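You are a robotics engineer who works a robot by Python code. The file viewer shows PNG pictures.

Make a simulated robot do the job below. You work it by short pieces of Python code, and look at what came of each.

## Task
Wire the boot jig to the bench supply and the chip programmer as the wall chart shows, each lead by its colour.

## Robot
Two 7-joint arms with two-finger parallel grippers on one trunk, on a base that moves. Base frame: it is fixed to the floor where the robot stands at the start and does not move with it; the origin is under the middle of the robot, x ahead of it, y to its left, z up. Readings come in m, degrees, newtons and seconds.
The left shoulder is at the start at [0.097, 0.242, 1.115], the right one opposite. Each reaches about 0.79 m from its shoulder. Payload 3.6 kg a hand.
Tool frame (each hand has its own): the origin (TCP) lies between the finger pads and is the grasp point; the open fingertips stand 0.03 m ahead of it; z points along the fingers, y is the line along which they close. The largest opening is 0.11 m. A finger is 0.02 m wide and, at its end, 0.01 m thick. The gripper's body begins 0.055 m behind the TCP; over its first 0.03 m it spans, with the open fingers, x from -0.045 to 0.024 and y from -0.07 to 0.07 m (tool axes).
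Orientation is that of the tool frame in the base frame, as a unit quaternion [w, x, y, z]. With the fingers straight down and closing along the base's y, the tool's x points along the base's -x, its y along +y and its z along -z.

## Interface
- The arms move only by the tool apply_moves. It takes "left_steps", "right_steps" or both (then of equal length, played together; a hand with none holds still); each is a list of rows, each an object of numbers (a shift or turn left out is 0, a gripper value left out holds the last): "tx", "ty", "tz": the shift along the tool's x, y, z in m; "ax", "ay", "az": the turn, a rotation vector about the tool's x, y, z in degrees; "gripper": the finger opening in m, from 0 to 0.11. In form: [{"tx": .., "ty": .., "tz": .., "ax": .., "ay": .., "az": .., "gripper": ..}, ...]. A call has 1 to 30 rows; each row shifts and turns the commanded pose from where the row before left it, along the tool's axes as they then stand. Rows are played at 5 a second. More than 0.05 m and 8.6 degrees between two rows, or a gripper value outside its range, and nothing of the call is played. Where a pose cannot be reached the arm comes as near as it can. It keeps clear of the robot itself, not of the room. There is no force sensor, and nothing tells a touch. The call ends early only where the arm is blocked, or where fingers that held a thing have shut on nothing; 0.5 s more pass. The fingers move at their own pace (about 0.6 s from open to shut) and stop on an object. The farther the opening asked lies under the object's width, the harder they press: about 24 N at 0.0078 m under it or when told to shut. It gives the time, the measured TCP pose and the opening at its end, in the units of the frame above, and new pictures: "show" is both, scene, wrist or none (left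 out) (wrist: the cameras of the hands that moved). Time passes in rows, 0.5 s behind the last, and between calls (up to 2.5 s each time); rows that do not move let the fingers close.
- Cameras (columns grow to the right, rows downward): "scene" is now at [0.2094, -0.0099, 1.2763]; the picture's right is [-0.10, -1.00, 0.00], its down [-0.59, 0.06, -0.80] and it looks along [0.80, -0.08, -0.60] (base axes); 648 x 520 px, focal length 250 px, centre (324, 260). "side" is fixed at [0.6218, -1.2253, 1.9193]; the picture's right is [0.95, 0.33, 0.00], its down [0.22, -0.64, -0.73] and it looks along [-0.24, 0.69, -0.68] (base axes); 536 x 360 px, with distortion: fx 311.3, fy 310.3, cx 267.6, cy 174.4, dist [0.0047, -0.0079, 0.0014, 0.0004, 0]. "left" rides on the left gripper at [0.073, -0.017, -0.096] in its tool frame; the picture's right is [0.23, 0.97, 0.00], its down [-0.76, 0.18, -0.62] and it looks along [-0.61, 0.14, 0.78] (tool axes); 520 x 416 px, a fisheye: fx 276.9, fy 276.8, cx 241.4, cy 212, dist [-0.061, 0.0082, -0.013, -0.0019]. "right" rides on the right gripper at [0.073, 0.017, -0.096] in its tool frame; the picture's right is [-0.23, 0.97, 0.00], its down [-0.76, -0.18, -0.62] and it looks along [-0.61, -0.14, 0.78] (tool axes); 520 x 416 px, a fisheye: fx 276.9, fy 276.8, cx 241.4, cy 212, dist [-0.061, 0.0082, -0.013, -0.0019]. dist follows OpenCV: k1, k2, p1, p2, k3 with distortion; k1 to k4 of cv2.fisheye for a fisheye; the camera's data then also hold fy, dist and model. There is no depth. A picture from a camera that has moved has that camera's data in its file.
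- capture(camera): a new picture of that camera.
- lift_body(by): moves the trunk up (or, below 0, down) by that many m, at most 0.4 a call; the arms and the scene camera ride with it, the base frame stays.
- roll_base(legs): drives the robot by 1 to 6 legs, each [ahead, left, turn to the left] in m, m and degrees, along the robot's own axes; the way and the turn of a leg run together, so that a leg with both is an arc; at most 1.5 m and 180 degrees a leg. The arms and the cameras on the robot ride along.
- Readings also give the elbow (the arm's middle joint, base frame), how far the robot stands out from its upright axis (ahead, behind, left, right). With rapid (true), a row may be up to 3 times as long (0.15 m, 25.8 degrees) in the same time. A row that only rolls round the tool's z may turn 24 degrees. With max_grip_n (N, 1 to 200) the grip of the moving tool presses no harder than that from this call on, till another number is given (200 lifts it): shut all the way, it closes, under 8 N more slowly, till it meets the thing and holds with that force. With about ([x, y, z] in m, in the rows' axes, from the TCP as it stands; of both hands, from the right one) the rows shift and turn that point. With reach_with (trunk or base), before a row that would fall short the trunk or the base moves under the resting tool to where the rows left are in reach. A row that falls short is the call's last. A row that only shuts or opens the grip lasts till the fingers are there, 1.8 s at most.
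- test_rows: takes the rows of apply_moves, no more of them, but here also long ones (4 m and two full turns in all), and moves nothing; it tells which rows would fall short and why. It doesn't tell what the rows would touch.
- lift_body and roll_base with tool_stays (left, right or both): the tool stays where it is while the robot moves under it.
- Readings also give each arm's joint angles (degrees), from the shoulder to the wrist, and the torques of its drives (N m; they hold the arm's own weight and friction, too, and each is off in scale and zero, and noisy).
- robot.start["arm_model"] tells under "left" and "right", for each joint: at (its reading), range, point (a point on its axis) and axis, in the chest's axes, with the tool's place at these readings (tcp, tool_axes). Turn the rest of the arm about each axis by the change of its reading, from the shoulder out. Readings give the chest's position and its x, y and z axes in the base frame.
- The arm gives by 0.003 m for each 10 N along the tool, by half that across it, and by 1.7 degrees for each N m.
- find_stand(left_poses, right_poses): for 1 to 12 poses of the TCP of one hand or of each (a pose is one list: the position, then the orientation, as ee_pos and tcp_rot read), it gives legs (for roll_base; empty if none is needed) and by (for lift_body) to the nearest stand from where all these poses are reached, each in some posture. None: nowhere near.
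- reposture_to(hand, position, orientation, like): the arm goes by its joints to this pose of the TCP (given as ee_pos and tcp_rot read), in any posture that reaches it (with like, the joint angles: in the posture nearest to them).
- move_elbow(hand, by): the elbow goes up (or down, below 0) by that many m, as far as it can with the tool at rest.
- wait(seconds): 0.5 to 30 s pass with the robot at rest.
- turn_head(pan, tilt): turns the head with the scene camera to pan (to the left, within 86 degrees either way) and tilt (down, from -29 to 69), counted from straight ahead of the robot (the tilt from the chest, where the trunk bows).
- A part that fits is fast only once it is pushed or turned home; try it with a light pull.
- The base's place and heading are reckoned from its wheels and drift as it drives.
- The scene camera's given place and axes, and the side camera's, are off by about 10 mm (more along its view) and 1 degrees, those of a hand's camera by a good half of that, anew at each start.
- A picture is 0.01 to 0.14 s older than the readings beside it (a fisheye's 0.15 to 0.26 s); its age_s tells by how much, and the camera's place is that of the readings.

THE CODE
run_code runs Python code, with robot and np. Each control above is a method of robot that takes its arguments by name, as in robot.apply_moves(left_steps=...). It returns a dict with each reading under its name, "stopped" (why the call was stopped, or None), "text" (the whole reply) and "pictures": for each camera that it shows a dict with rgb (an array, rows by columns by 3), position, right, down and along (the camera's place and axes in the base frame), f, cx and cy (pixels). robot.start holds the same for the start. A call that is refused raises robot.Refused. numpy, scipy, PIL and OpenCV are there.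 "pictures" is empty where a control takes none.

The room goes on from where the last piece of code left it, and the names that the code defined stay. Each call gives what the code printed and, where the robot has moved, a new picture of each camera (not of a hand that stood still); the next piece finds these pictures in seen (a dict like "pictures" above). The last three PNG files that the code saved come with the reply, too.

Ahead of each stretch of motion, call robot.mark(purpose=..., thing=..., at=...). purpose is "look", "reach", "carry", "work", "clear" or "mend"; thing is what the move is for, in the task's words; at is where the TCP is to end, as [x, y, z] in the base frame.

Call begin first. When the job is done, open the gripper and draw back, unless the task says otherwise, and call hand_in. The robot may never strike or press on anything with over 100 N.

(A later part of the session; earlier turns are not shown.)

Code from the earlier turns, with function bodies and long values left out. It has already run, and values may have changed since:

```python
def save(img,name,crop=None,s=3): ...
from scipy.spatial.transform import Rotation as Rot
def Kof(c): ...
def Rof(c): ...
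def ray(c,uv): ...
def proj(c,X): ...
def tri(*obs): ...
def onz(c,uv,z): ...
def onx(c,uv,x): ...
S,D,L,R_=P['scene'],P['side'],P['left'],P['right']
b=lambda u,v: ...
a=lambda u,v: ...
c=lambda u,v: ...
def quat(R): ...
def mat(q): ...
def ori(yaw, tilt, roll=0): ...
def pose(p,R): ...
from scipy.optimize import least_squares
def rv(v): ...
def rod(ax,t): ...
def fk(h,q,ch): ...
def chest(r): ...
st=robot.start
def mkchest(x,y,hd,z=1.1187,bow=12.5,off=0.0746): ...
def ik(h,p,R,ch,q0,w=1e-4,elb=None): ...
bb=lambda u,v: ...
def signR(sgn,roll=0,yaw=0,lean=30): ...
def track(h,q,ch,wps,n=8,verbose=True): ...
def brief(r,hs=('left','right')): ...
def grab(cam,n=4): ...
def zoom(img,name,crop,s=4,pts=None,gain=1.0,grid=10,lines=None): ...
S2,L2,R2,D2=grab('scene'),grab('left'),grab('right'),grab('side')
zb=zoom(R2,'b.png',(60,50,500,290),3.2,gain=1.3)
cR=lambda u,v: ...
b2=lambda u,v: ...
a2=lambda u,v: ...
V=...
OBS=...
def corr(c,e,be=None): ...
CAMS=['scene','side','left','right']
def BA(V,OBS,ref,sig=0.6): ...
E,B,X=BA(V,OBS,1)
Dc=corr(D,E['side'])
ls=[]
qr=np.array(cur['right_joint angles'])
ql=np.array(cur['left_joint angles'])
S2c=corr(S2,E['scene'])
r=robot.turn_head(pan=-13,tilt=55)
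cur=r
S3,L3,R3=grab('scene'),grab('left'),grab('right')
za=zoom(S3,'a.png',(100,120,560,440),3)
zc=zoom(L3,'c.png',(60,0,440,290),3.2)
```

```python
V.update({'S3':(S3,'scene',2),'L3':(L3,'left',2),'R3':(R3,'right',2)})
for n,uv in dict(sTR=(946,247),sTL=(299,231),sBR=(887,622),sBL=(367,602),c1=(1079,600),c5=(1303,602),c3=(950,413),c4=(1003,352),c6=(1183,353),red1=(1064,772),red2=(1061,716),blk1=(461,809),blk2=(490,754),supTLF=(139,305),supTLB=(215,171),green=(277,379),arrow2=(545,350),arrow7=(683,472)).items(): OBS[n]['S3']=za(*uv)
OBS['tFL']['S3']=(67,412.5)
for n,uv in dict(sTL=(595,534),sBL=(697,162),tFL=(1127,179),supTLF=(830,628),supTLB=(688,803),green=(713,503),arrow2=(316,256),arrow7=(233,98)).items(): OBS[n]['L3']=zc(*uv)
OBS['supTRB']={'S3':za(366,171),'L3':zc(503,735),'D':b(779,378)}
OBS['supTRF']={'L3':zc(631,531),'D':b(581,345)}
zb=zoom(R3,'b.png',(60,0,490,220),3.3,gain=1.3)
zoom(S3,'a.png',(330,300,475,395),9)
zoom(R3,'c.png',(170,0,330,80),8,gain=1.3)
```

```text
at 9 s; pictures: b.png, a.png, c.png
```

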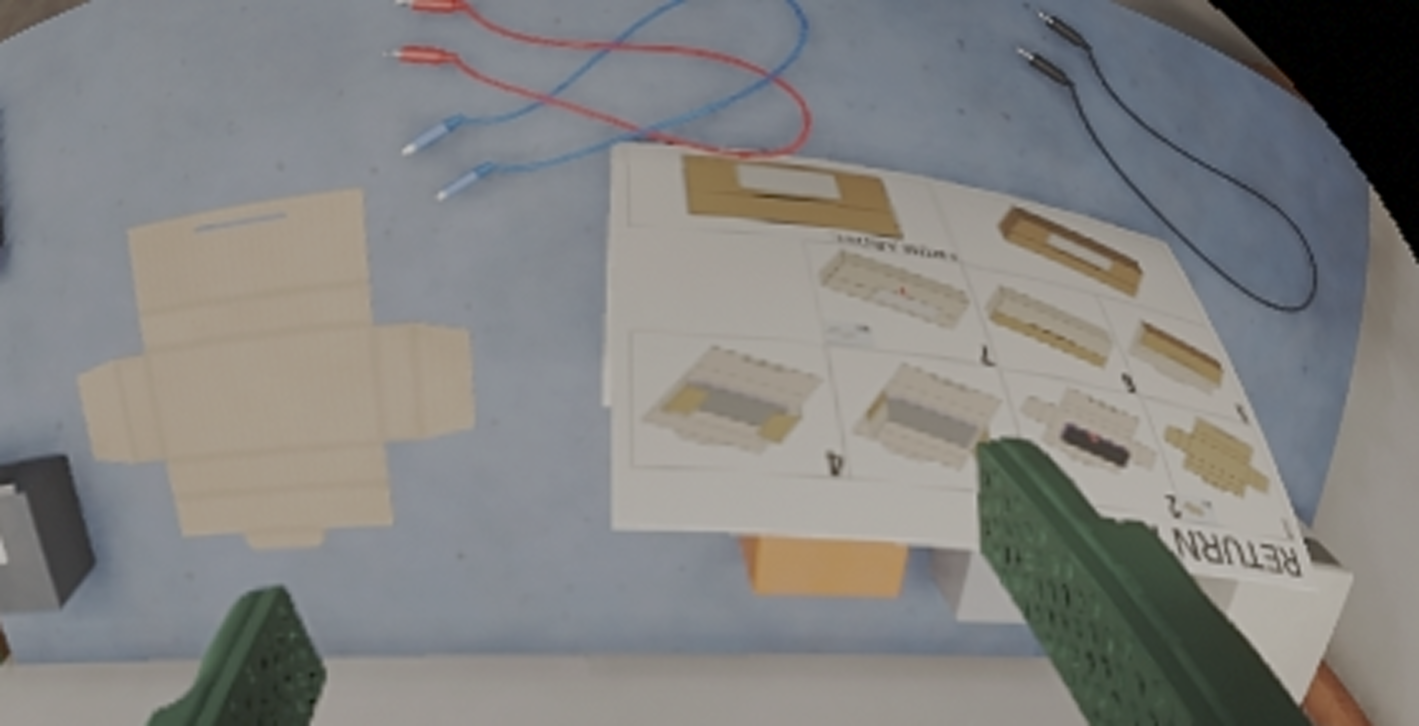

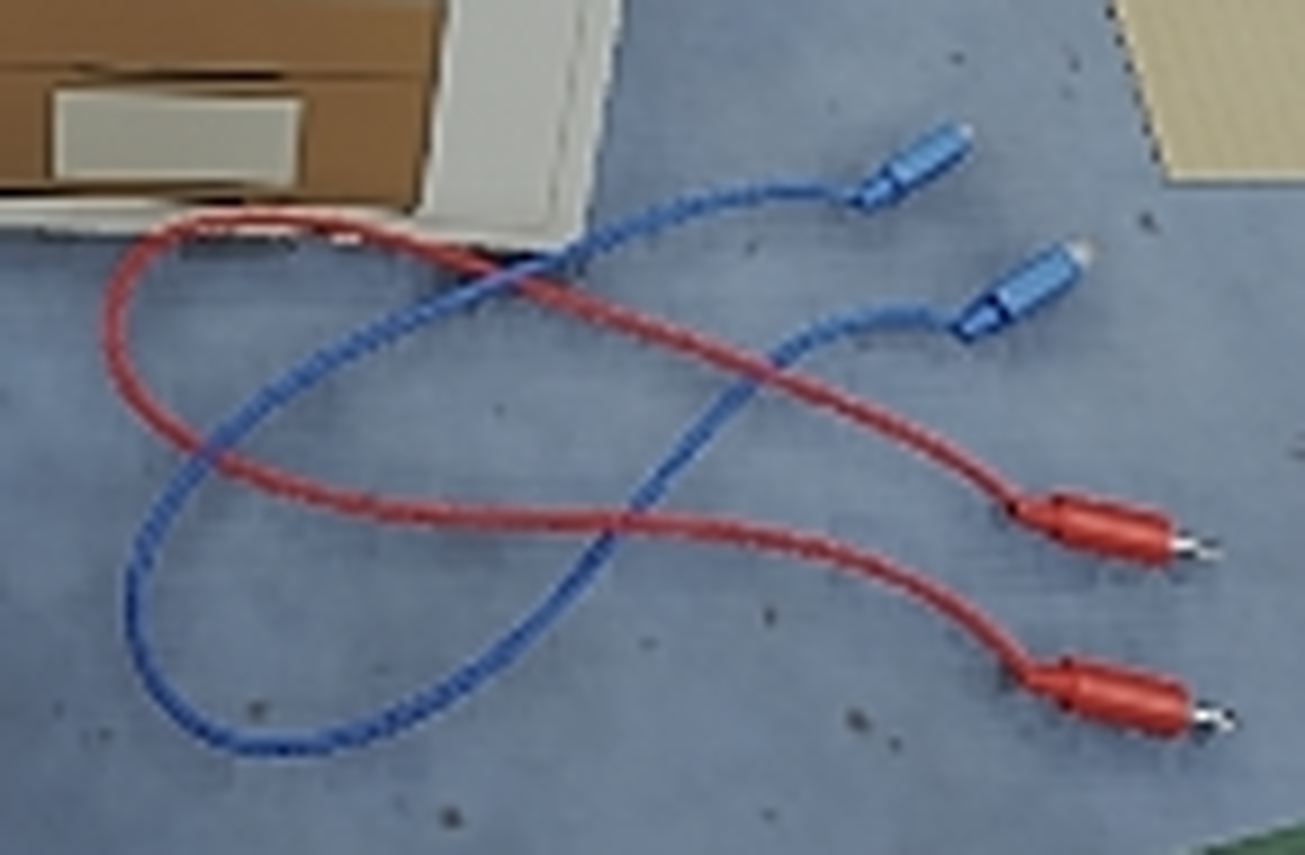

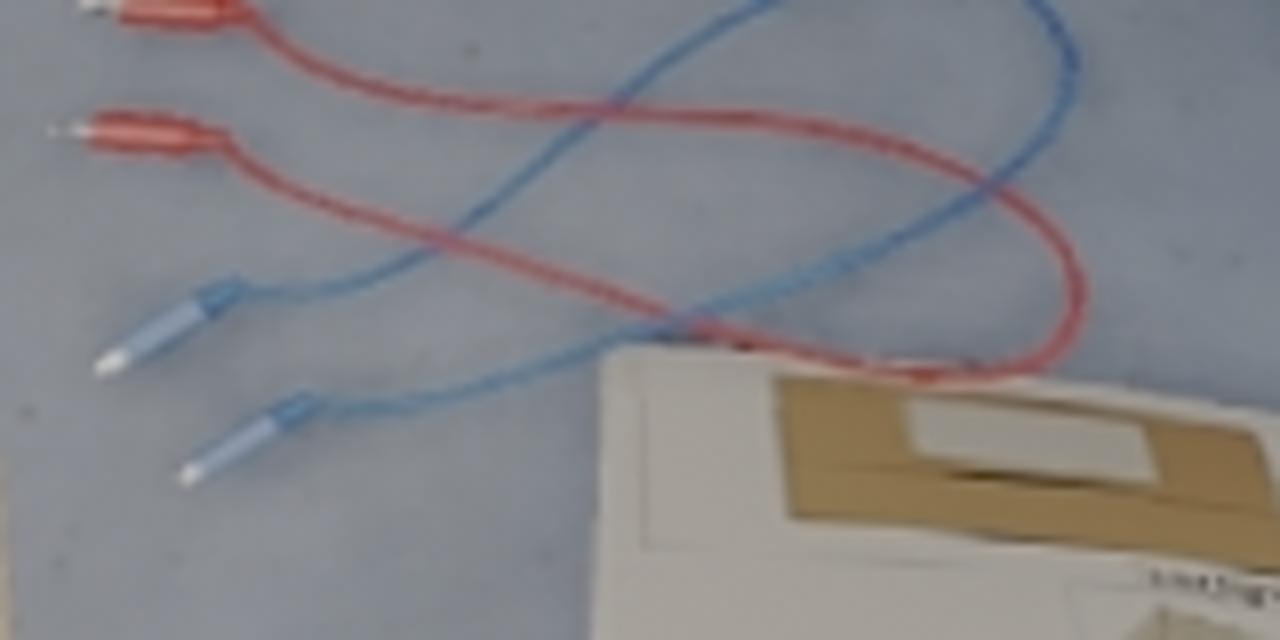

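```python
for n,uv in dict(sTR=(612,528),sBR=(612,143),sBL=(1165,243),sBack=(602,405),c1=(362,189),c5=(127,230),c3=(474,428),c4=(393,525),c6=(182,536),red2=(422,54),blk1=(1064,30),blk2=(1045,66),supTLF=(1353,572),arrow2=(1093,438),arrow7=(902,290)).items(): OBS[n]['R3']=zb(*uv)
E,B,X=BA(V,OBS,2)
for k in E: print(k,E[k][:3]*1000,np.degrees(E[k][3:]))
print(B)
for k in X: print(k,X[k])
X0s={k:v.copy() for k,v in X.items()}
def getpose(h,r=None):
    r=r or cur;return np.array(r[h+'_ee_pos']),mat(r[h+'_tcp_rot'])
def plan(start,wps,v=0.035,w=6.5,blend=0.35,n=None,g0=None):
    # wps: (p,R,g); rounded corners, eased speed. Returns poses per row
    Ps=[np.array(start[0],float)]+[np.array(x[0],float) for x in wps];Rs=[start[1]]+[x[1] for x in wps]
    G=[g0]
    for x in wps: G.append(x[2] if len(x)>2 and x[2] is not None else G[-1])
    Ls=[max(np.linalg.norm(Ps[i+1]-Ps[i])/v,np.degrees(Rot.from_matrix(Rs[i].T@Rs[i+1]).magnitude())/w,1e-6) for i in range(len(wps))]
    def mix(A,Bb,s): return (A[0]+s*(Bb[0]-A[0]),A[1]@rv(s*Rot.from_matrix(A[1].T@Bb[1]).as_rotvec()),None if A[2] is None else A[2]+s*(Bb[2]-A[2]))
    N=list(zip(Ps,Rs,G));cum=np.concatenate([[0],np.cumsum(Ls)])
    def lin(s):
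        i=min(max(np.searchsorted(cum,s,side='right')-1,0),len(Ls)-1);return mix(N[i],N[i+1],(s-cum[i])/Ls[i])
    def at(s):
        for i in range(1,len(Ls)):
            d=blend*min(Ls[i-1],Ls[i])
            if abs(s-cum[i])<d:
                u=(s-cum[i]+d)/(2*d);return mix(mix(lin(cum[i]-d),N[i],u),mix(N[i],lin(cum[i]+d),u),u)
        return lin(s)
    T=cum[-1]
    if n is None: n=int(np.ceil(T))+2 if T>2 else max(1,int(np.ceil(T*1.5)))
    wt=np.minimum(1,np.minimum(np.arange(1,n+1),np.arange(n,0,-1))/3.);ss=np.cumsum(wt)/wt.sum()*T
    return [at(s) for s in ss]
def torows(start,poses,g0=None):
    rows=[];p,R=start;gl=g0
    for i,(p1,R1,g) in enumerate(poses):
        t=R.T@(p1-p);a_=np.degrees(Rot.from_matrix(R.T@R1).as_rotvec())
        row=dict(zip(('tx','ty','tz','ax','ay','az'),[round(float(x),6) for x in (*t,*a_)]))
        if g is not None and gl is not None:
            ge=poses[-1][2]
            if abs(g-ge)<0.004: g=ge
            if abs(g-gl)>=0.004: row['gripper']=round(float(min(0.11,max(0,g))),4);gl=g
        rows.append(row);p,R=p1,R1
    return rows
def mk(h,wps,start=None,**k):
    s=start or getpose(h);g0=cur[h+'_width'] if any(len(x)>2 and x[2] is not None for x in wps) else None
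    return torows(s,plan(s,wps,g0=g0,**k),g0)
def test(h,wps,**k):
    rows=mk(h,wps,**k);print(len(rows),'rows');print(robot.test_rows(**{h+'_steps':rows})['text'])
def go(h,wps,extra={},**k):
    global cur
    rows=mk(h,wps,**k)
    cur=robot.apply_moves(**{h+'_steps':rows},**extra);brief(cur,(h,))
    p,R=getpose(h);print('  rows',len(rows),'err mm',np.round((p-wps[-1][0])*1000,1),'deg',np.round(np.degrees(Rot.from_matrix(R@wps[-1][1].T).as_rotvec()),2))
    return cur
top=(X['sTR']+X['sTL'])/2;bot=(X['sBR']+X['sBL'])/2;ey=X['sTL']-X['sTR']+X['sBL']-X['sBR'];syaw=np.degrees(np.arctan2(-ey[0],ey[1]));up=(top-bot)/np.linalg.norm(top-bot)
lean=np.degrees(np.arccos(up[2]));print(top,bot,syaw,lean)
Rs=signR(1,0,syaw,lean)
pre=top+0.042*up+0.0015*Rs[:,1]
test('right',[(pre+[-0.01,-0.02,0.03],Rs,0.045),(pre,Rs)])
test('right',[(pre,Rs,0.045)])
```

```text
rms 0.5669681754269654 2.2273841381971193
scene [-2.003   2.4962 -1.9616] [ 0.1478 -0.4257 -0.0195]
side [-0.7088 -2.5402  9.2281] [-0.6332 -0.1627  0.1425]
left [ 2.0581 -0.1174 -0.3558] [-0.3772  0.8423  0.4876]
right [-5.9901  2.3974  6.905 ] [-0.0386 -0.0293  0.5116]
{0: array([ 0.0003,  0.0004, -0.0018]), 1: array([-0.0009,  0.0001, -0.0021])}
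sTR [ 0.8038 -0.3103  1.0605]
sTL [0.8216 0.1118 1.0597]
sBR [ 0.6516 -0.3038  0.8037]
sBL [0.6687 0.117  0.802 ]
sBack [ 0.8418 -0.3124  0.8022]
tFL [0.4753 0.3947 0.7913]
tFR [ 0.4592 -0.8891  0.7936]
c1 [ 0.6721 -0.4687  0.799 ]
c5 [ 0.6691 -0.6505  0.7989]
c3 [ 0.8577 -0.4032  0.7993]
c4 [ 0.9352 -0.4729  0.799 ]
c6 [ 0.932  -0.6555  0.7992]
red1 [ 0.5392 -0.4145  0.8046]
red2 [ 0.5779 -0.4233  0.8043]
blk1 [0.5154 0.0132 0.803 ]
blk2 [ 0.5524 -0.0014  0.8039]
supTLF [0.8757 0.3115 0.9351]
supTLB [1.054  0.3103 0.9365]
green [0.8727 0.2379 0.838 ]
arrow2 [ 0.7742 -0.0476  0.9949]
arrow7 [ 0.7238 -0.1429  0.9155]
supTRB [1.0519 0.1618 0.9357]
supTRF [0.8759 0.1673 0.9275]
[ 0.8127 -0.0993  1.0601] [ 0.6602 -0.0934  0.8029] -2.373576179929794 30.690125064210733
20 rows
every row is in reach
19 rows
every row is in reach
at 9 s; pictures: scene, side
```

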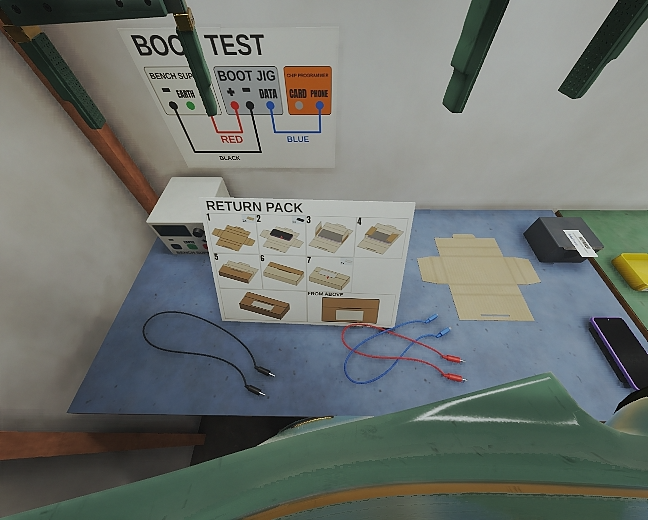

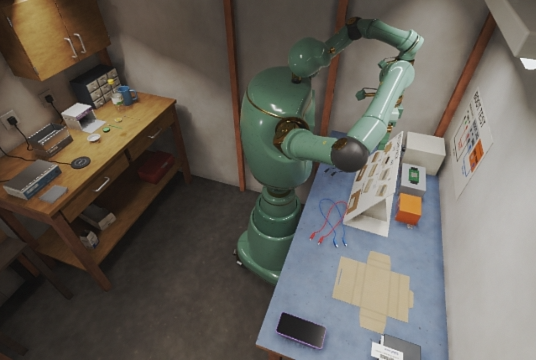

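```python
Dc=corr(D,E['side'])
w0=onz(Dc,b(483,705),0.802);o,d=ray(Dc,b(480,590));w1=o+d*(w0[1]-o[1])/d[1];print(w0,w1)
nrm=Rs[:,1];t=(top-w0)@nrm/((w1-w0)@nrm);apex=w0+t*(w1-w0);print('apex',apex,(top-apex)@up)
robot.mark(purpose='reach',thing='RETURN PACK sign that blocks the boot jig',at=[float(x) for x in top-0.008*up])
go('right',[(pre+0.05*up+[-0.025,-0.03,0],Rs,0.05),(pre,Rs,0.04)],blend=0.5)
R4,S4=grab('right'),grab('scene')
R4c=corr(R4,E['right'])
ln=lambda c_,A_,B_:proj(c_,np.linspace(A_,B_,30))
zoom(R4,'a.png',(0,0,520,416),2.5,gain=1.3,lines=[ln(R4c,X['sTL'],X['sTR'])])
```

```text
[ 0.8333 -0.2262  0.802 ] [ 0.7961 -0.2262  0.942 ]
apex [ 0.7779 -0.2262  1.0104] 0.05800122251730223
t 14.3 stopped None base [0.3054, -0.1534, 13.0] chest [0.3402, -0.144, 1.2582] out [0.675, 0.315, 0.412, 0.302]
  right [0.8348, -0.0988, 1.0966] [-0.191, 0.697, 0.667, -0.182] w 0.04 q [98.6, 3.4, -99.1, 38.5, -107.7, 135.5, -87.9] tq [23.61, 0.38, 3.08, -1.32, 0.64, 0.15, -0.05] elb [0.7135, -0.2974, 1.2687]
  rows 21 err mm [-0.6  1.3  1.2] deg [ 0.06 -0.1  -0.16]
at 14 s; pictures: scene, right, side, a.png
```

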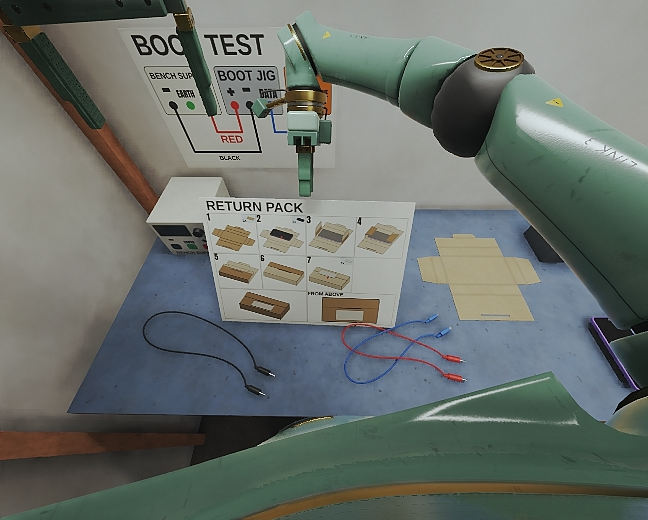

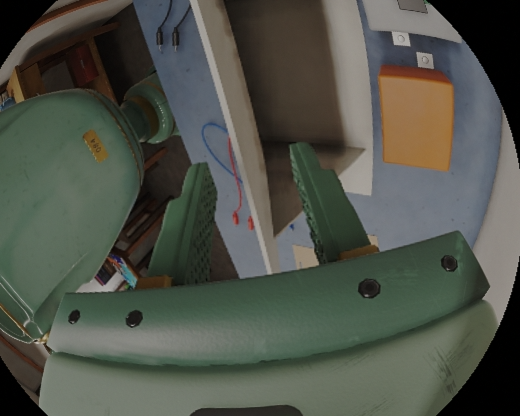

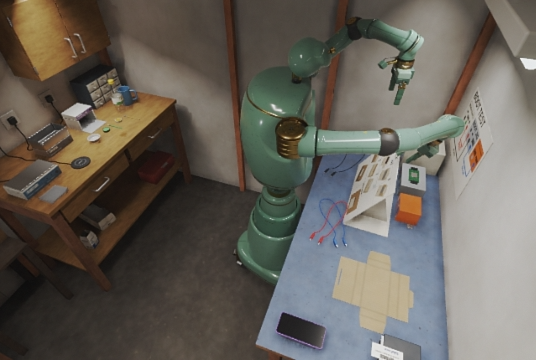

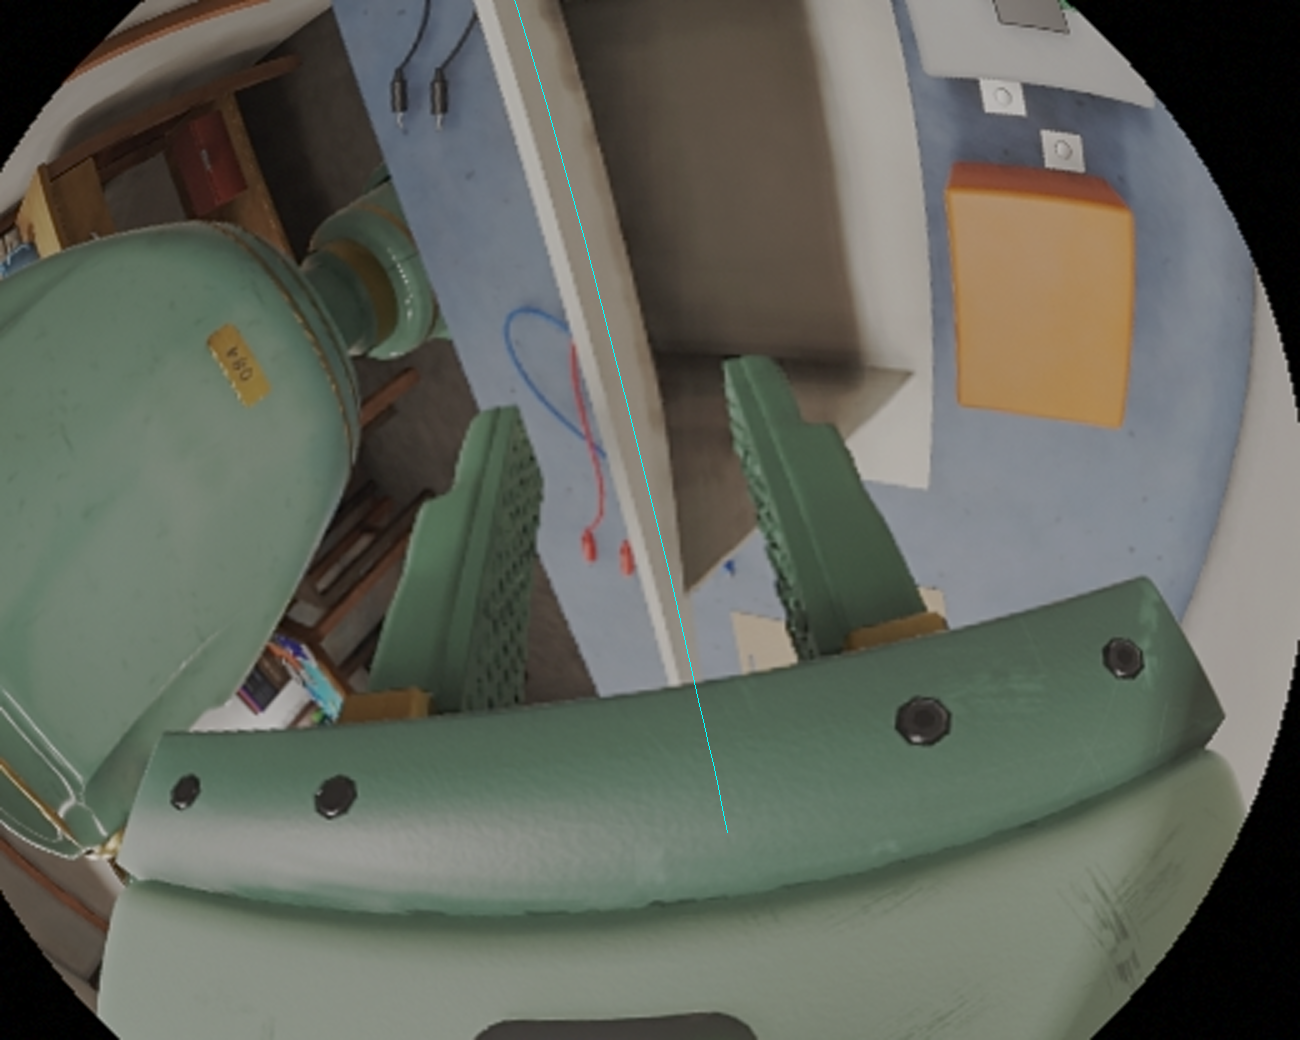

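```python
def toolcam(c_,h,r=None):
    p,R=getpose(h,r);d=dict(c_);Rc=R.T@Rof(c_);d.update(position=R.T@(c_['position']-p),right=Rc[:,0],down=Rc[:,1],along=Rc[:,2]);return d
def fingerlines(ct,w):
    ls=[]
    for s in(1,-1):
        pts=[[.01,s*w/2,-.03],[.01,s*w/2,.03],[-.01,s*w/2,.03],[-.01,s*w/2,-.03]]
        for i in range(3): ls.append(ln(ct,np.array(pts[i]),np.array(pts[i+1])))
        ls.append(ln(ct,np.array(pts[1]),np.array(pts[1])+[0,s*.01,0]))
    return ls
ct=toolcam(R4,'right');print(ct['position'],Rof(ct))
ct0=toolcam(R_,'right',st);print(ct0['position'],Rof(ct0))
za=zoom(R4,'a.png',(140,120,390,300),5,gain=1.4,lines=fingerlines(ct,0.04))
zb=zoom(R4,'b.png',(140,120,390,300),5,gain=1.4,lines=fingerlines(corr(ct,E['right']),0.04))
zc=zoom(R3,'c.png',(50,110,490,310),3,gain=1.4,lines=fingerlines(ct,0.11))
```

```text
[ 0.0716  0.018  -0.0941] [[-0.2262 -0.7613 -0.6077]
 [ 0.9741 -0.1759 -0.1422]
 [ 0.0014 -0.6242  0.7813]]
[ 0.0742  0.0165 -0.0954] [[-0.2284 -0.7615 -0.6065]
 [ 0.9735 -0.1793 -0.1416]
 [-0.0009 -0.6229  0.7824]]
at 14 s; pictures: a.png, b.png, c.png
```

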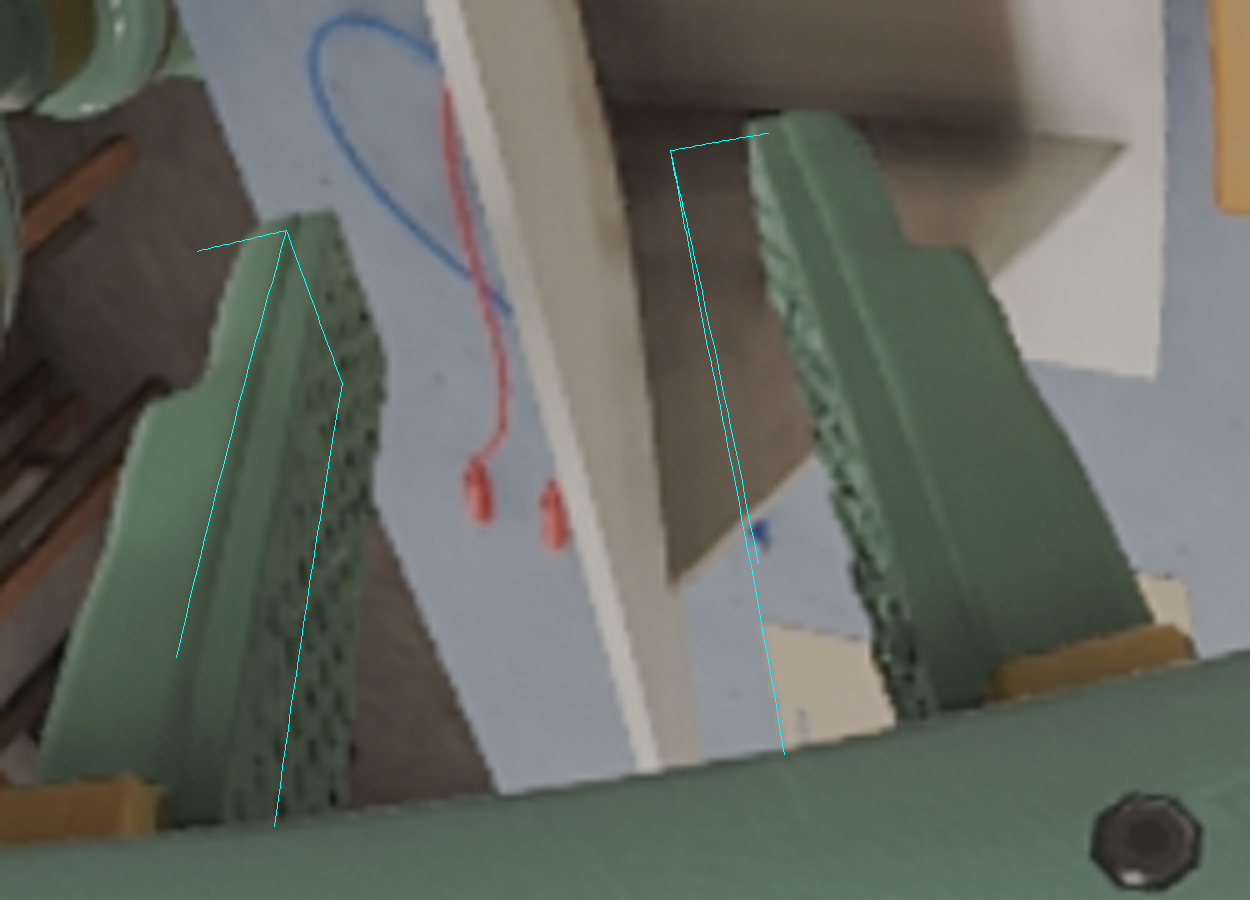

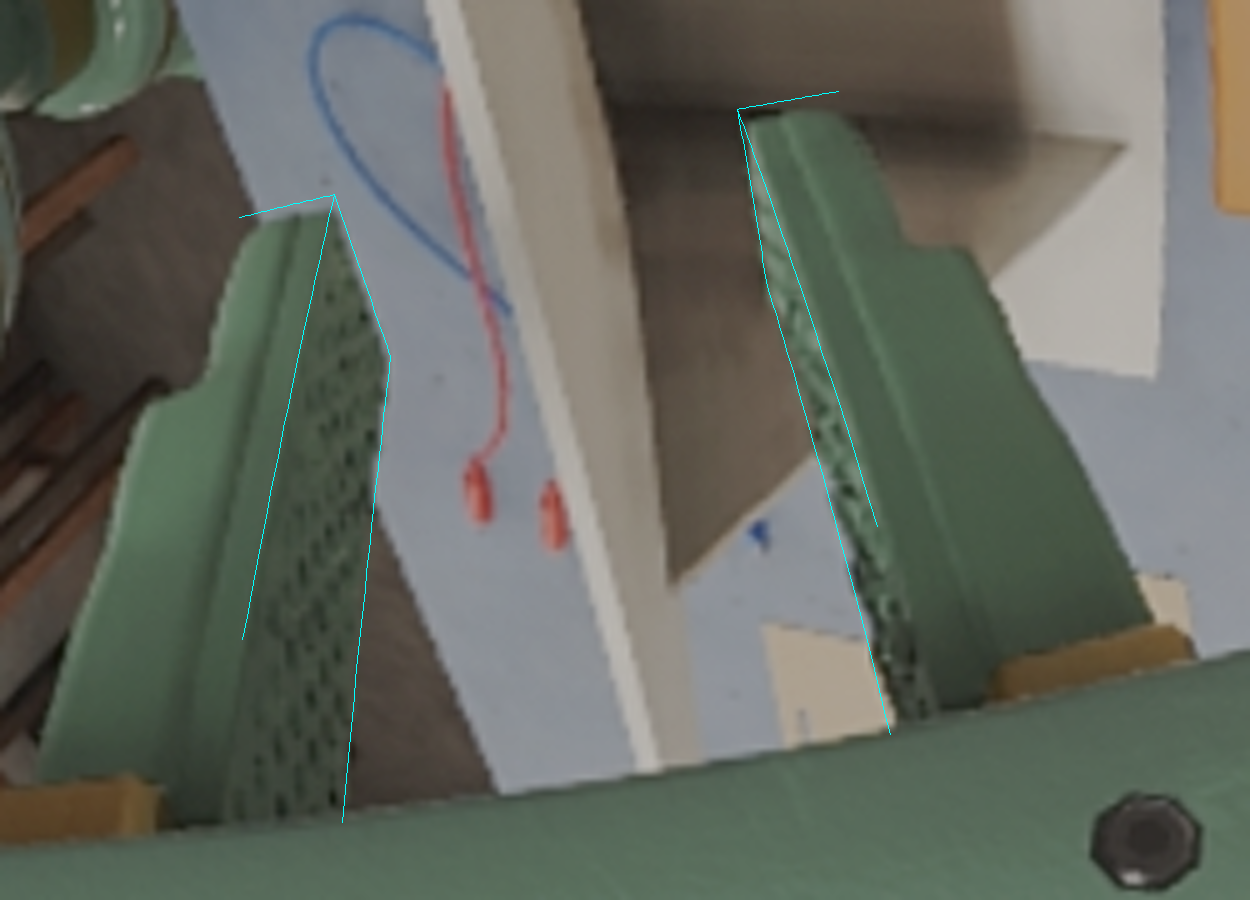

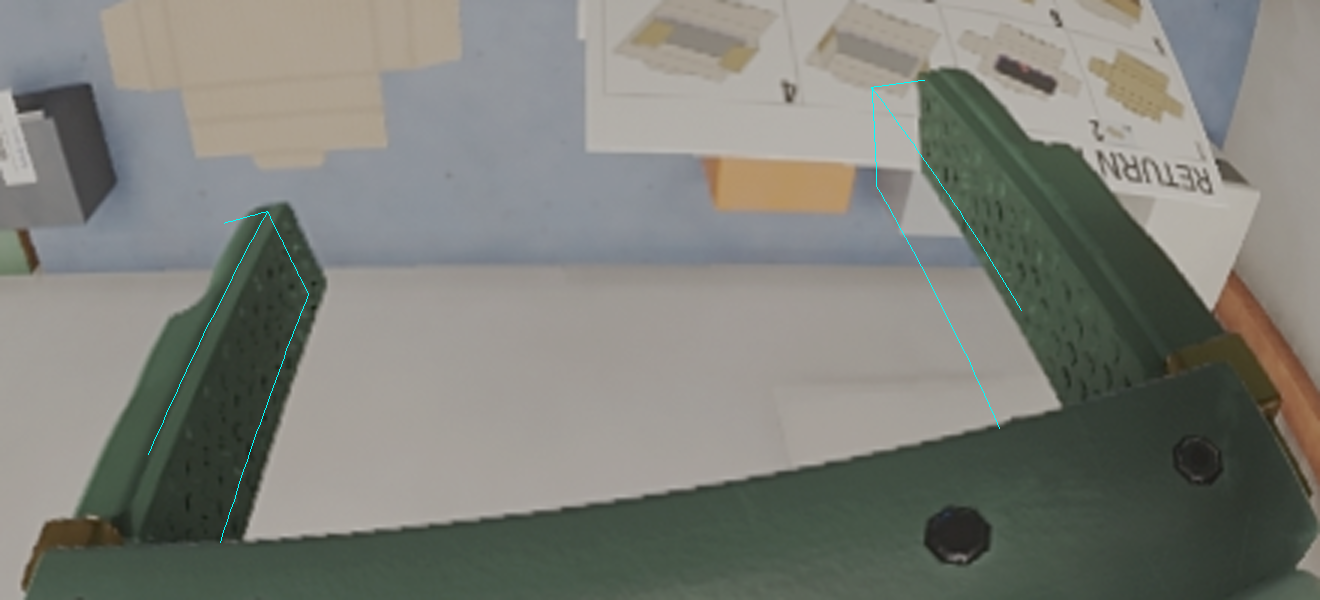

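```python
L4=grab('left',1)
for c_ in (L3,L4): print(c_['position'],c_['right'],c_['along'])
print(r['left_ee_pos'],cur['left_ee_pos'],r['left_tcp_rot'],cur['left_tcp_rot'],r['left_joint angles'],cur['left_joint angles'])
for c_ in (S3,S4): print(c_['position'],c_['right'],c_['along'])
for c_,rr in ((L,st),(L3,r),(L4,cur)):
    t=toolcam(c_,'left',rr);print(t['position'],Rof(t).ravel())
for c_,rr in ((R_,st),(R3,r),(R4,cur)):
    t=toolcam(c_,'right',rr);print(t['position'],Rof(t).ravel())
ctc=corr(ct,E['right'])
for uv in [(425,0),(455,0),(513,300),(541,300),(637,765),(660,765)]: print(onz(ctc,za(*uv),0.042))
for uv in [(578,0),(630,250),(665,560)]: print(onz(ctc,za(*uv),0.335))
```

```text
[0.6626 0.0212 1.3796] [-0.44    0.8979 -0.0045] [ 0.5643  0.2726 -0.7792]
[0.6628 0.0214 1.3796] [-0.44    0.8979 -0.0046] [ 0.5642  0.2725 -0.7794]
[0.7284, 0.0526, 1.2851] [0.7286, 0.0528, 1.285] [0.003, -0.112, 0.994, -0.001] [0.003, -0.112, 0.994, -0.001] [136.2, 23.2, -107.8, 86.8, 163.8, -113.0, 95.8] [136.2, 23.2, -107.8, 86.8, 163.8, -113.0, 95.8]
[ 0.44   -0.1401  1.3893] [-0.0036 -1.      0.    ] [ 0.5725 -0.0021 -0.8199]
[ 0.4402 -0.1399  1.3893] [-0.0036 -1.      0.0002] [ 0.5723 -0.0022 -0.8201]
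[ 0.0725 -0.0163 -0.0933] [ 0.2292 -0.7611 -0.6068  0.9734  0.1791  0.143  -0.0002 -0.6234  0.7819]
[ 0.0706 -0.0162 -0.0949] [ 0.2292 -0.7614 -0.6063  0.9733  0.1795  0.1423  0.0006 -0.6228  0.7823]
[ 0.0706 -0.0162 -0.095 ] [ 0.2292 -0.7615 -0.6062  0.9733  0.1796  0.1422  0.0007 -0.6226  0.7825]
[ 0.0742  0.0165 -0.0954] [-0.2284 -0.7615 -0.6065  0.9735 -0.1793 -0.1416 -0.0009 -0.6229  0.7824]
[ 0.0727  0.0163 -0.0952] [-0.2271 -0.7615 -0.607   0.9739 -0.1766 -0.1429  0.0015 -0.6235  0.7817]
[ 0.0716  0.018  -0.0941] [-0.2262 -0.7613 -0.6077  0.9741 -0.1759 -0.1422  0.0014 -0.6242  0.7813]
[ 0.0236 -0.0077  0.042 ]
[ 0.0228 -0.0048  0.042 ]
[-0.0135 -0.0075  0.042 ]
[-0.0142 -0.0045  0.042 ]
[-0.0982 -0.0082  0.042 ]
[-0.0991 -0.0048  0.042 ]
[-0.0841 -0.0009  0.335 ]
[-0.1807 -0.0029  0.335 ]
[-0.331  -0.0156  0.335 ]
at 14 s; pictures: none, as the robot has not moved
```

```python
S4c=corr(S4,E['scene'])
o1,d1=ray(R4c,za(425,0));_,d2=ray(R4c,za(637,765));n1=np.cross(d1,d2)
uv=(np.array(OBS['sTR']['S3'])+OBS['sTL']['S3'])/2
o,d=ray(S4c,uv);pt=o+d*((o1-o)@n1)/(d@n1);p,R=getpose('right');print(pt,R.T@(pt-p))
za2=zoom(S4,'a.png',(270,130,345,220),10,lines=fingerlines(toolcam(S4c,'right'),0.04))
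zb=zoom(R4,'b.png',(130,0,470,260),4,gain=1.3,pts=[proj(R4c,X[k]) for k in('blk1','blk2','red1','red2','sBack','c1')])
```

```text
[ 0.8068 -0.1034  1.0649] [-0.0059 -0.0078  0.0414]
at 14 s; pictures: a.png, b.png
```

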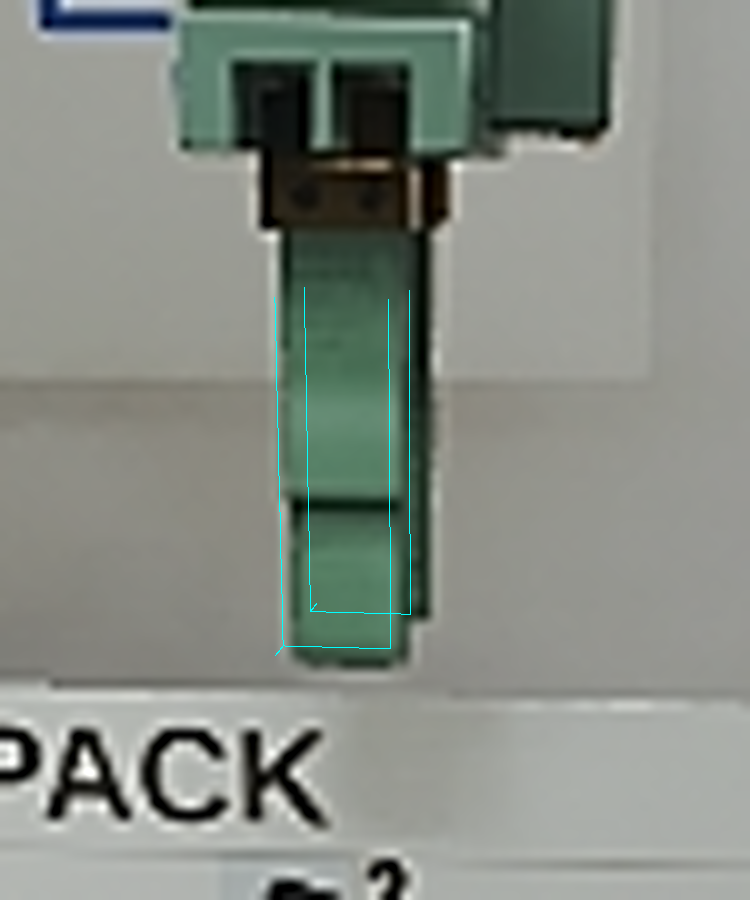

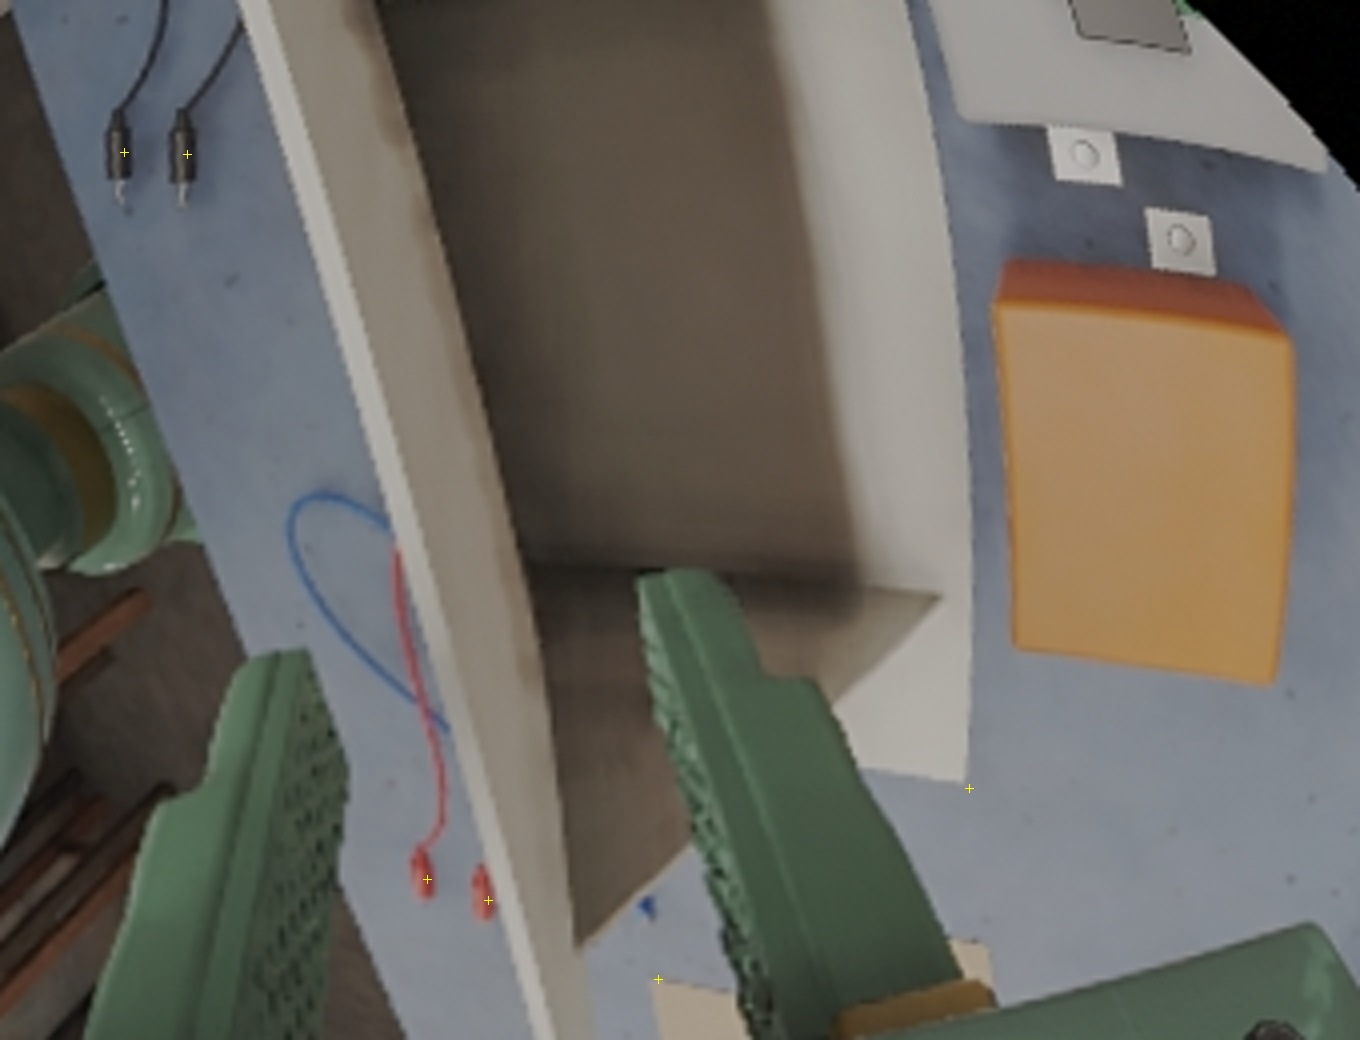

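```python
p,R=getpose('right')
Rg=signR(1,0,-2.2,30.0)
pg=p+R@[0.001,-0.0056,0.054]
robot.mark(purpose='reach',thing='RETURN PACK sign that blocks the boot jig',at=[float(x) for x in pg])
rows=mk('right',[(pg,Rg)],v=0.02)+[{'gripper':0.0}]
cur=robot.apply_moves(right_steps=rows);brief(cur,('right',))
SIGN_GRIP=getpose('right');rs0=cur
R5,S5=grab('right'),grab('scene')
zoom(R5,'a.png',(0,0,520,416),2.5,gain=1.3)
robot.mark(purpose='carry',thing='RETURN PACK sign that blocks the boot jig',at=[0.862,-0.50,1.053])
p,R=getpose('right')
go('right',[(p+[0.001,0,0.006],R)],n=2)
R6,S6=grab('right'),grab('scene')
zoom(R6,'b.png',(0,0,520,416),2.5,gain=1.3)
```

```text
t 16.1 stopped None base [0.3054, -0.1534, 13.0] chest [0.3402, -0.144, 1.2582] out [0.646, 0.315, 0.412, 0.331]
  right [0.8041, -0.0979, 1.0544] [-0.187, 0.695, 0.67, -0.18] w 0.0027 q [91.6, 9.5, -90.8, 54.7, -111.0, 127.1, -73.1] tq [22.08, -0.11, 4.09, -0.19, 0.65, 0.2, -0.16] elb [0.7217, -0.3297, 1.2342]
t 17.0 stopped None base [0.3054, -0.1534, 13.0] chest [0.3404, -0.1439, 1.2582] out [0.646, 0.315, 0.412, 0.332]
  right [0.8029, -0.098, 1.0589] [-0.186, 0.694, 0.672, -0.18] w 0.0027 q [92.2, 9.7, -90.8, 55.0, -110.9, 127.4, -73.2] tq [24.0, 0.14, 4.44, -0.22, 1.13, 0.49, -0.06] elb [0.7231, -0.3301, 1.2384]
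  rows 2 err mm [-2.2 -0.1 -1.5] deg [-0.02 -0.1   0.26]
at 17 s; pictures: scene, right, side, a.png, b.png
```

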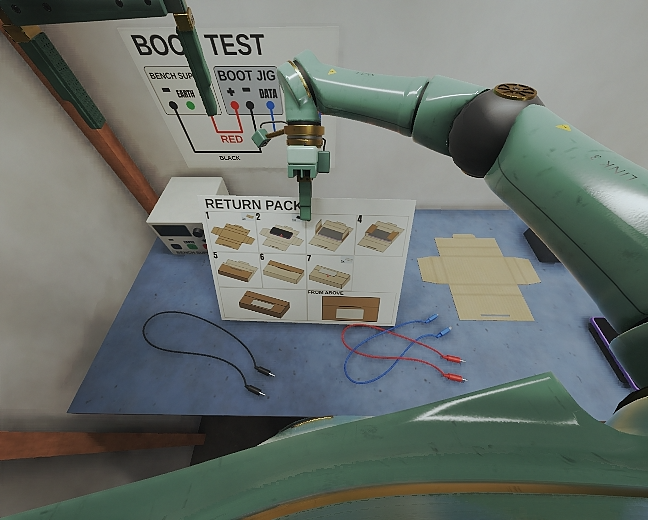

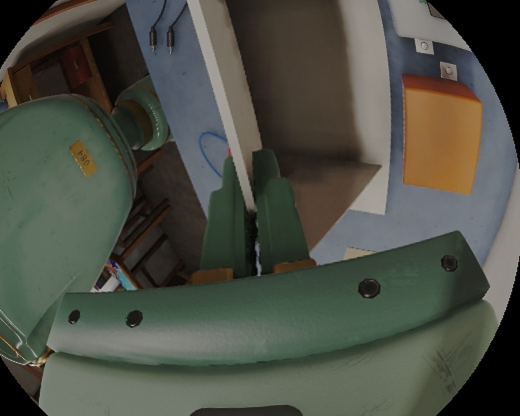

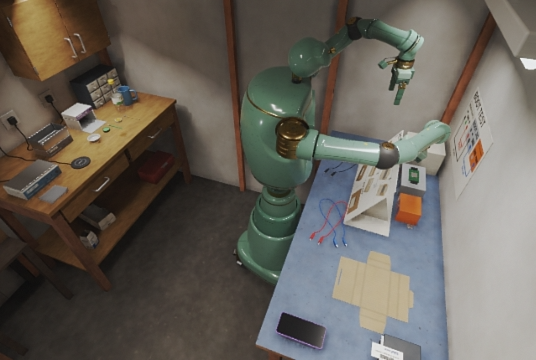

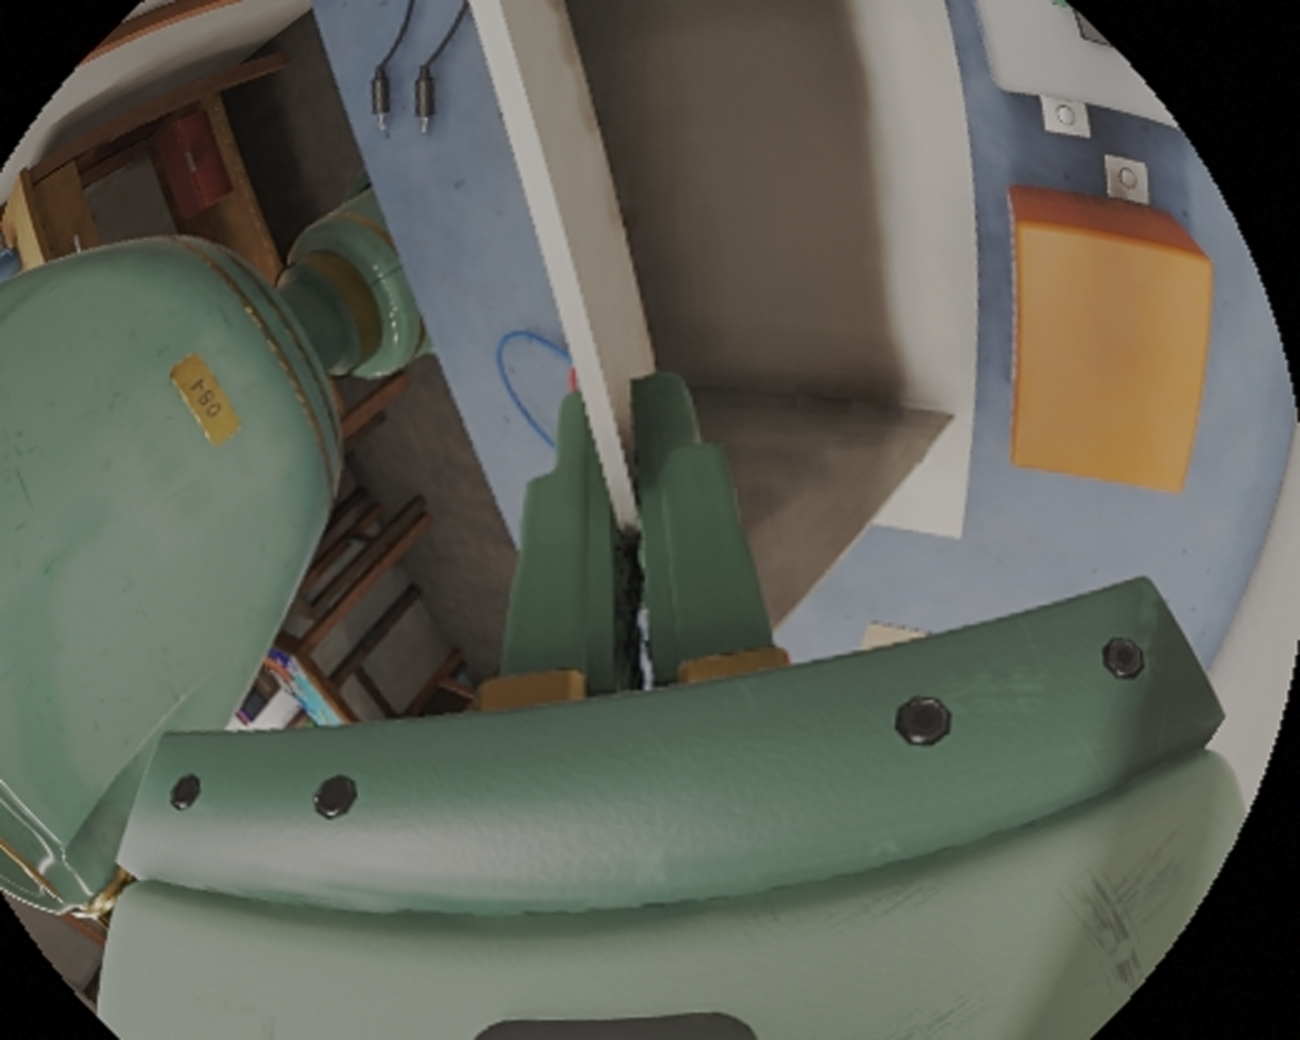

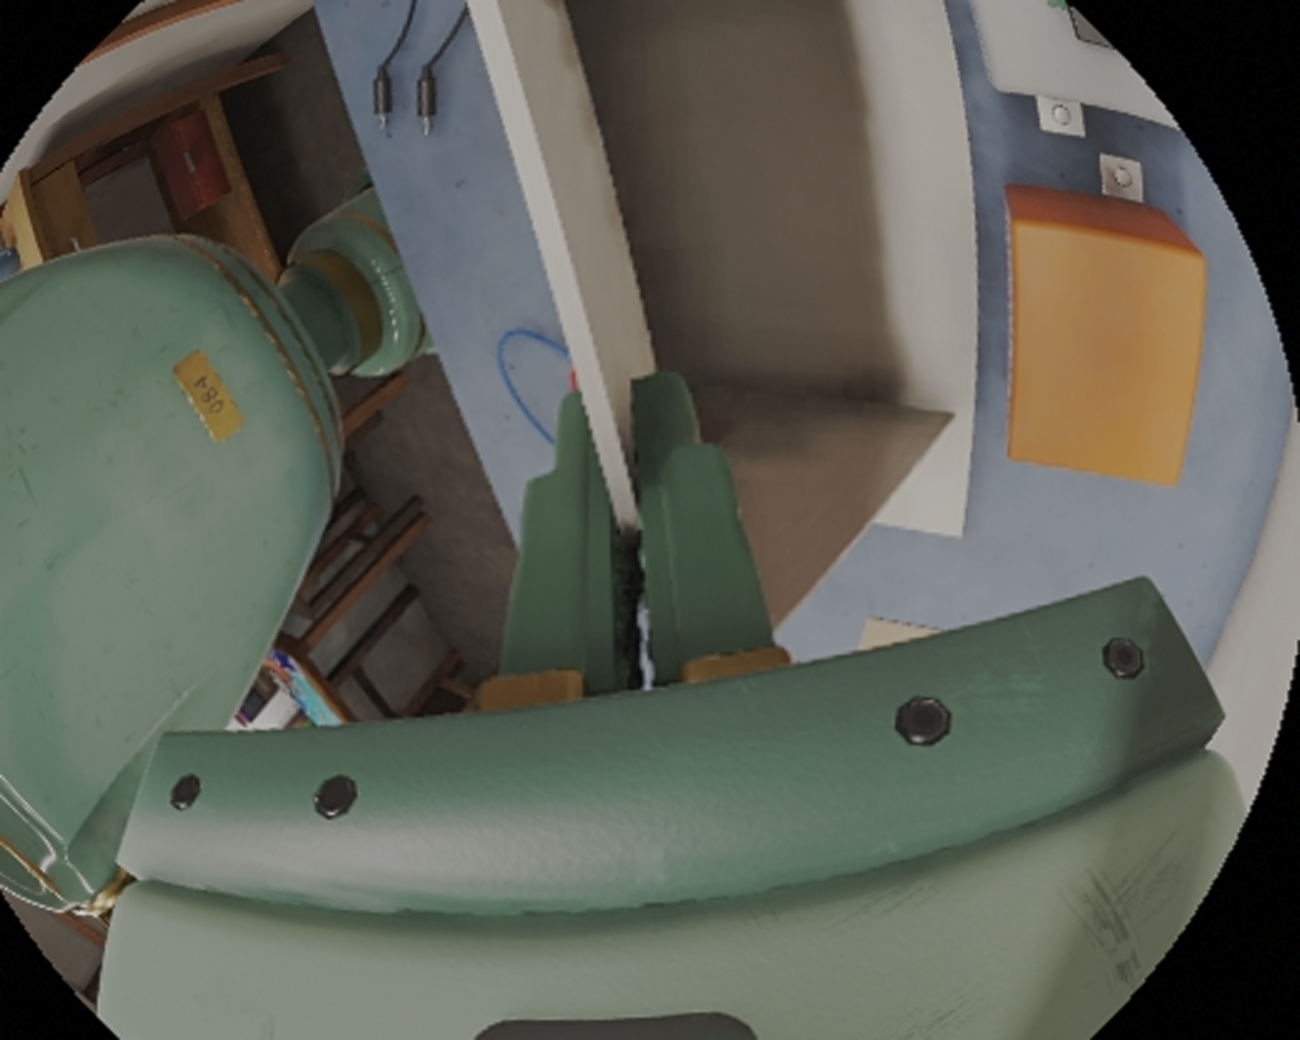

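```python
p,R=getpose('right')
Rp=signR(1,0,-7.5,30.0)
wps=[(p+[0,0,0.036],Rg),([p[0]-0.004,-0.465,p[2]+0.036],Rg),([0.860,-0.503,p[2]+0.022],Rp),([0.860,-0.503,p[2]+0.004],Rp)]
loc={k:SIGN_GRIP[1].T@(X[k]-SIGN_GRIP[0]) for k in('sBR','sBL','sBack','sTR','sTL')};loc['sBackL']=loc['sBack']+loc['sBL']-loc['sBR']
for pp,RR,_ in plan((p,R),wps,v=0.028)[::2]: print(pp,(pp+RR@loc['sBackL']),(pp+RR@loc['sBack']),(pp+RR@loc['sBR']))
rows=mk('right',wps,v=0.028);t=robot.test_rows(right_steps=rows)['text'];print(len(rows),t)
if 'every row' in t:
    go('right',wps,v=0.028)
    R7,S7,L7=grab('right'),grab('scene'),grab('left')
    za=zoom(S7,'a.png',(130,160,380,290),6)
    zc=zoom(L7,'c.png',(60,40,340,260),5)
```

```text
[ 0.8029 -0.098   1.0681] [0.8575 0.1084 0.8141] [ 0.8416 -0.3125  0.816 ] [ 0.6514 -0.3045  0.8172]
[ 0.8027 -0.1169  1.0949] [0.8583 0.0892 0.841 ] [ 0.8404 -0.3316  0.8428] [ 0.6503 -0.3227  0.844 ]
[ 0.8021 -0.1718  1.0949] [0.8577 0.0343 0.841 ] [ 0.8398 -0.3865  0.8428] [ 0.6497 -0.3776  0.844 ]
[ 0.8015 -0.2268  1.0949] [ 0.8571 -0.0206  0.841 ] [ 0.8392 -0.4414  0.8428] [ 0.6491 -0.4325  0.844 ]
[ 0.8009 -0.2817  1.0949] [ 0.8565 -0.0756  0.841 ] [ 0.8386 -0.4964  0.8428] [ 0.6485 -0.4875  0.844 ]
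[ 0.8003 -0.3366  1.0949] [ 0.8559 -0.1305  0.841 ] [ 0.838  -0.5513  0.8428] [ 0.6479 -0.5424  0.844 ]
[ 0.7997 -0.3915  1.0949] [ 0.8553 -0.1854  0.841 ] [ 0.8374 -0.6062  0.8428] [ 0.6473 -0.5973  0.844 ]
[ 0.7995 -0.4462  1.0948] [ 0.8552 -0.2401  0.8409] [ 0.8371 -0.6609  0.8427] [ 0.647  -0.6519  0.844 ]
[ 0.8292 -0.4839  1.088 ] [ 0.8942 -0.2805  0.834 ] [ 0.8571 -0.7     0.8359] [ 0.6675 -0.6824  0.8371]
[ 0.86   -0.503   1.0721] [ 0.9344 -0.3029  0.8181] [ 0.8777 -0.7202  0.82  ] [ 0.6892 -0.6938  0.8212]
20 every row is in reach
t 21.8 stopped None base [0.3054, -0.1534, 13.0] chest [0.3405, -0.1445, 1.2588] out [0.613, 0.315, 0.411, 0.555]
  right [0.8614, -0.5036, 1.0634] [-0.195, 0.727, 0.636, -0.171] w 0.0027 q [103.2, 51.5, -113.6, 53.7, -117.1, 137.3, -121.2] tq [19.47, -0.75, 3.7, -2.15, 0.51, 0.44, -0.1] elb [0.6704, -0.5492, 1.2741]
  rows 20 err mm [ 1.4 -0.6  0.5] deg [-0.03  0.06 -0.13]
at 22 s; pictures: scene, right, side, a.png, c.png
```

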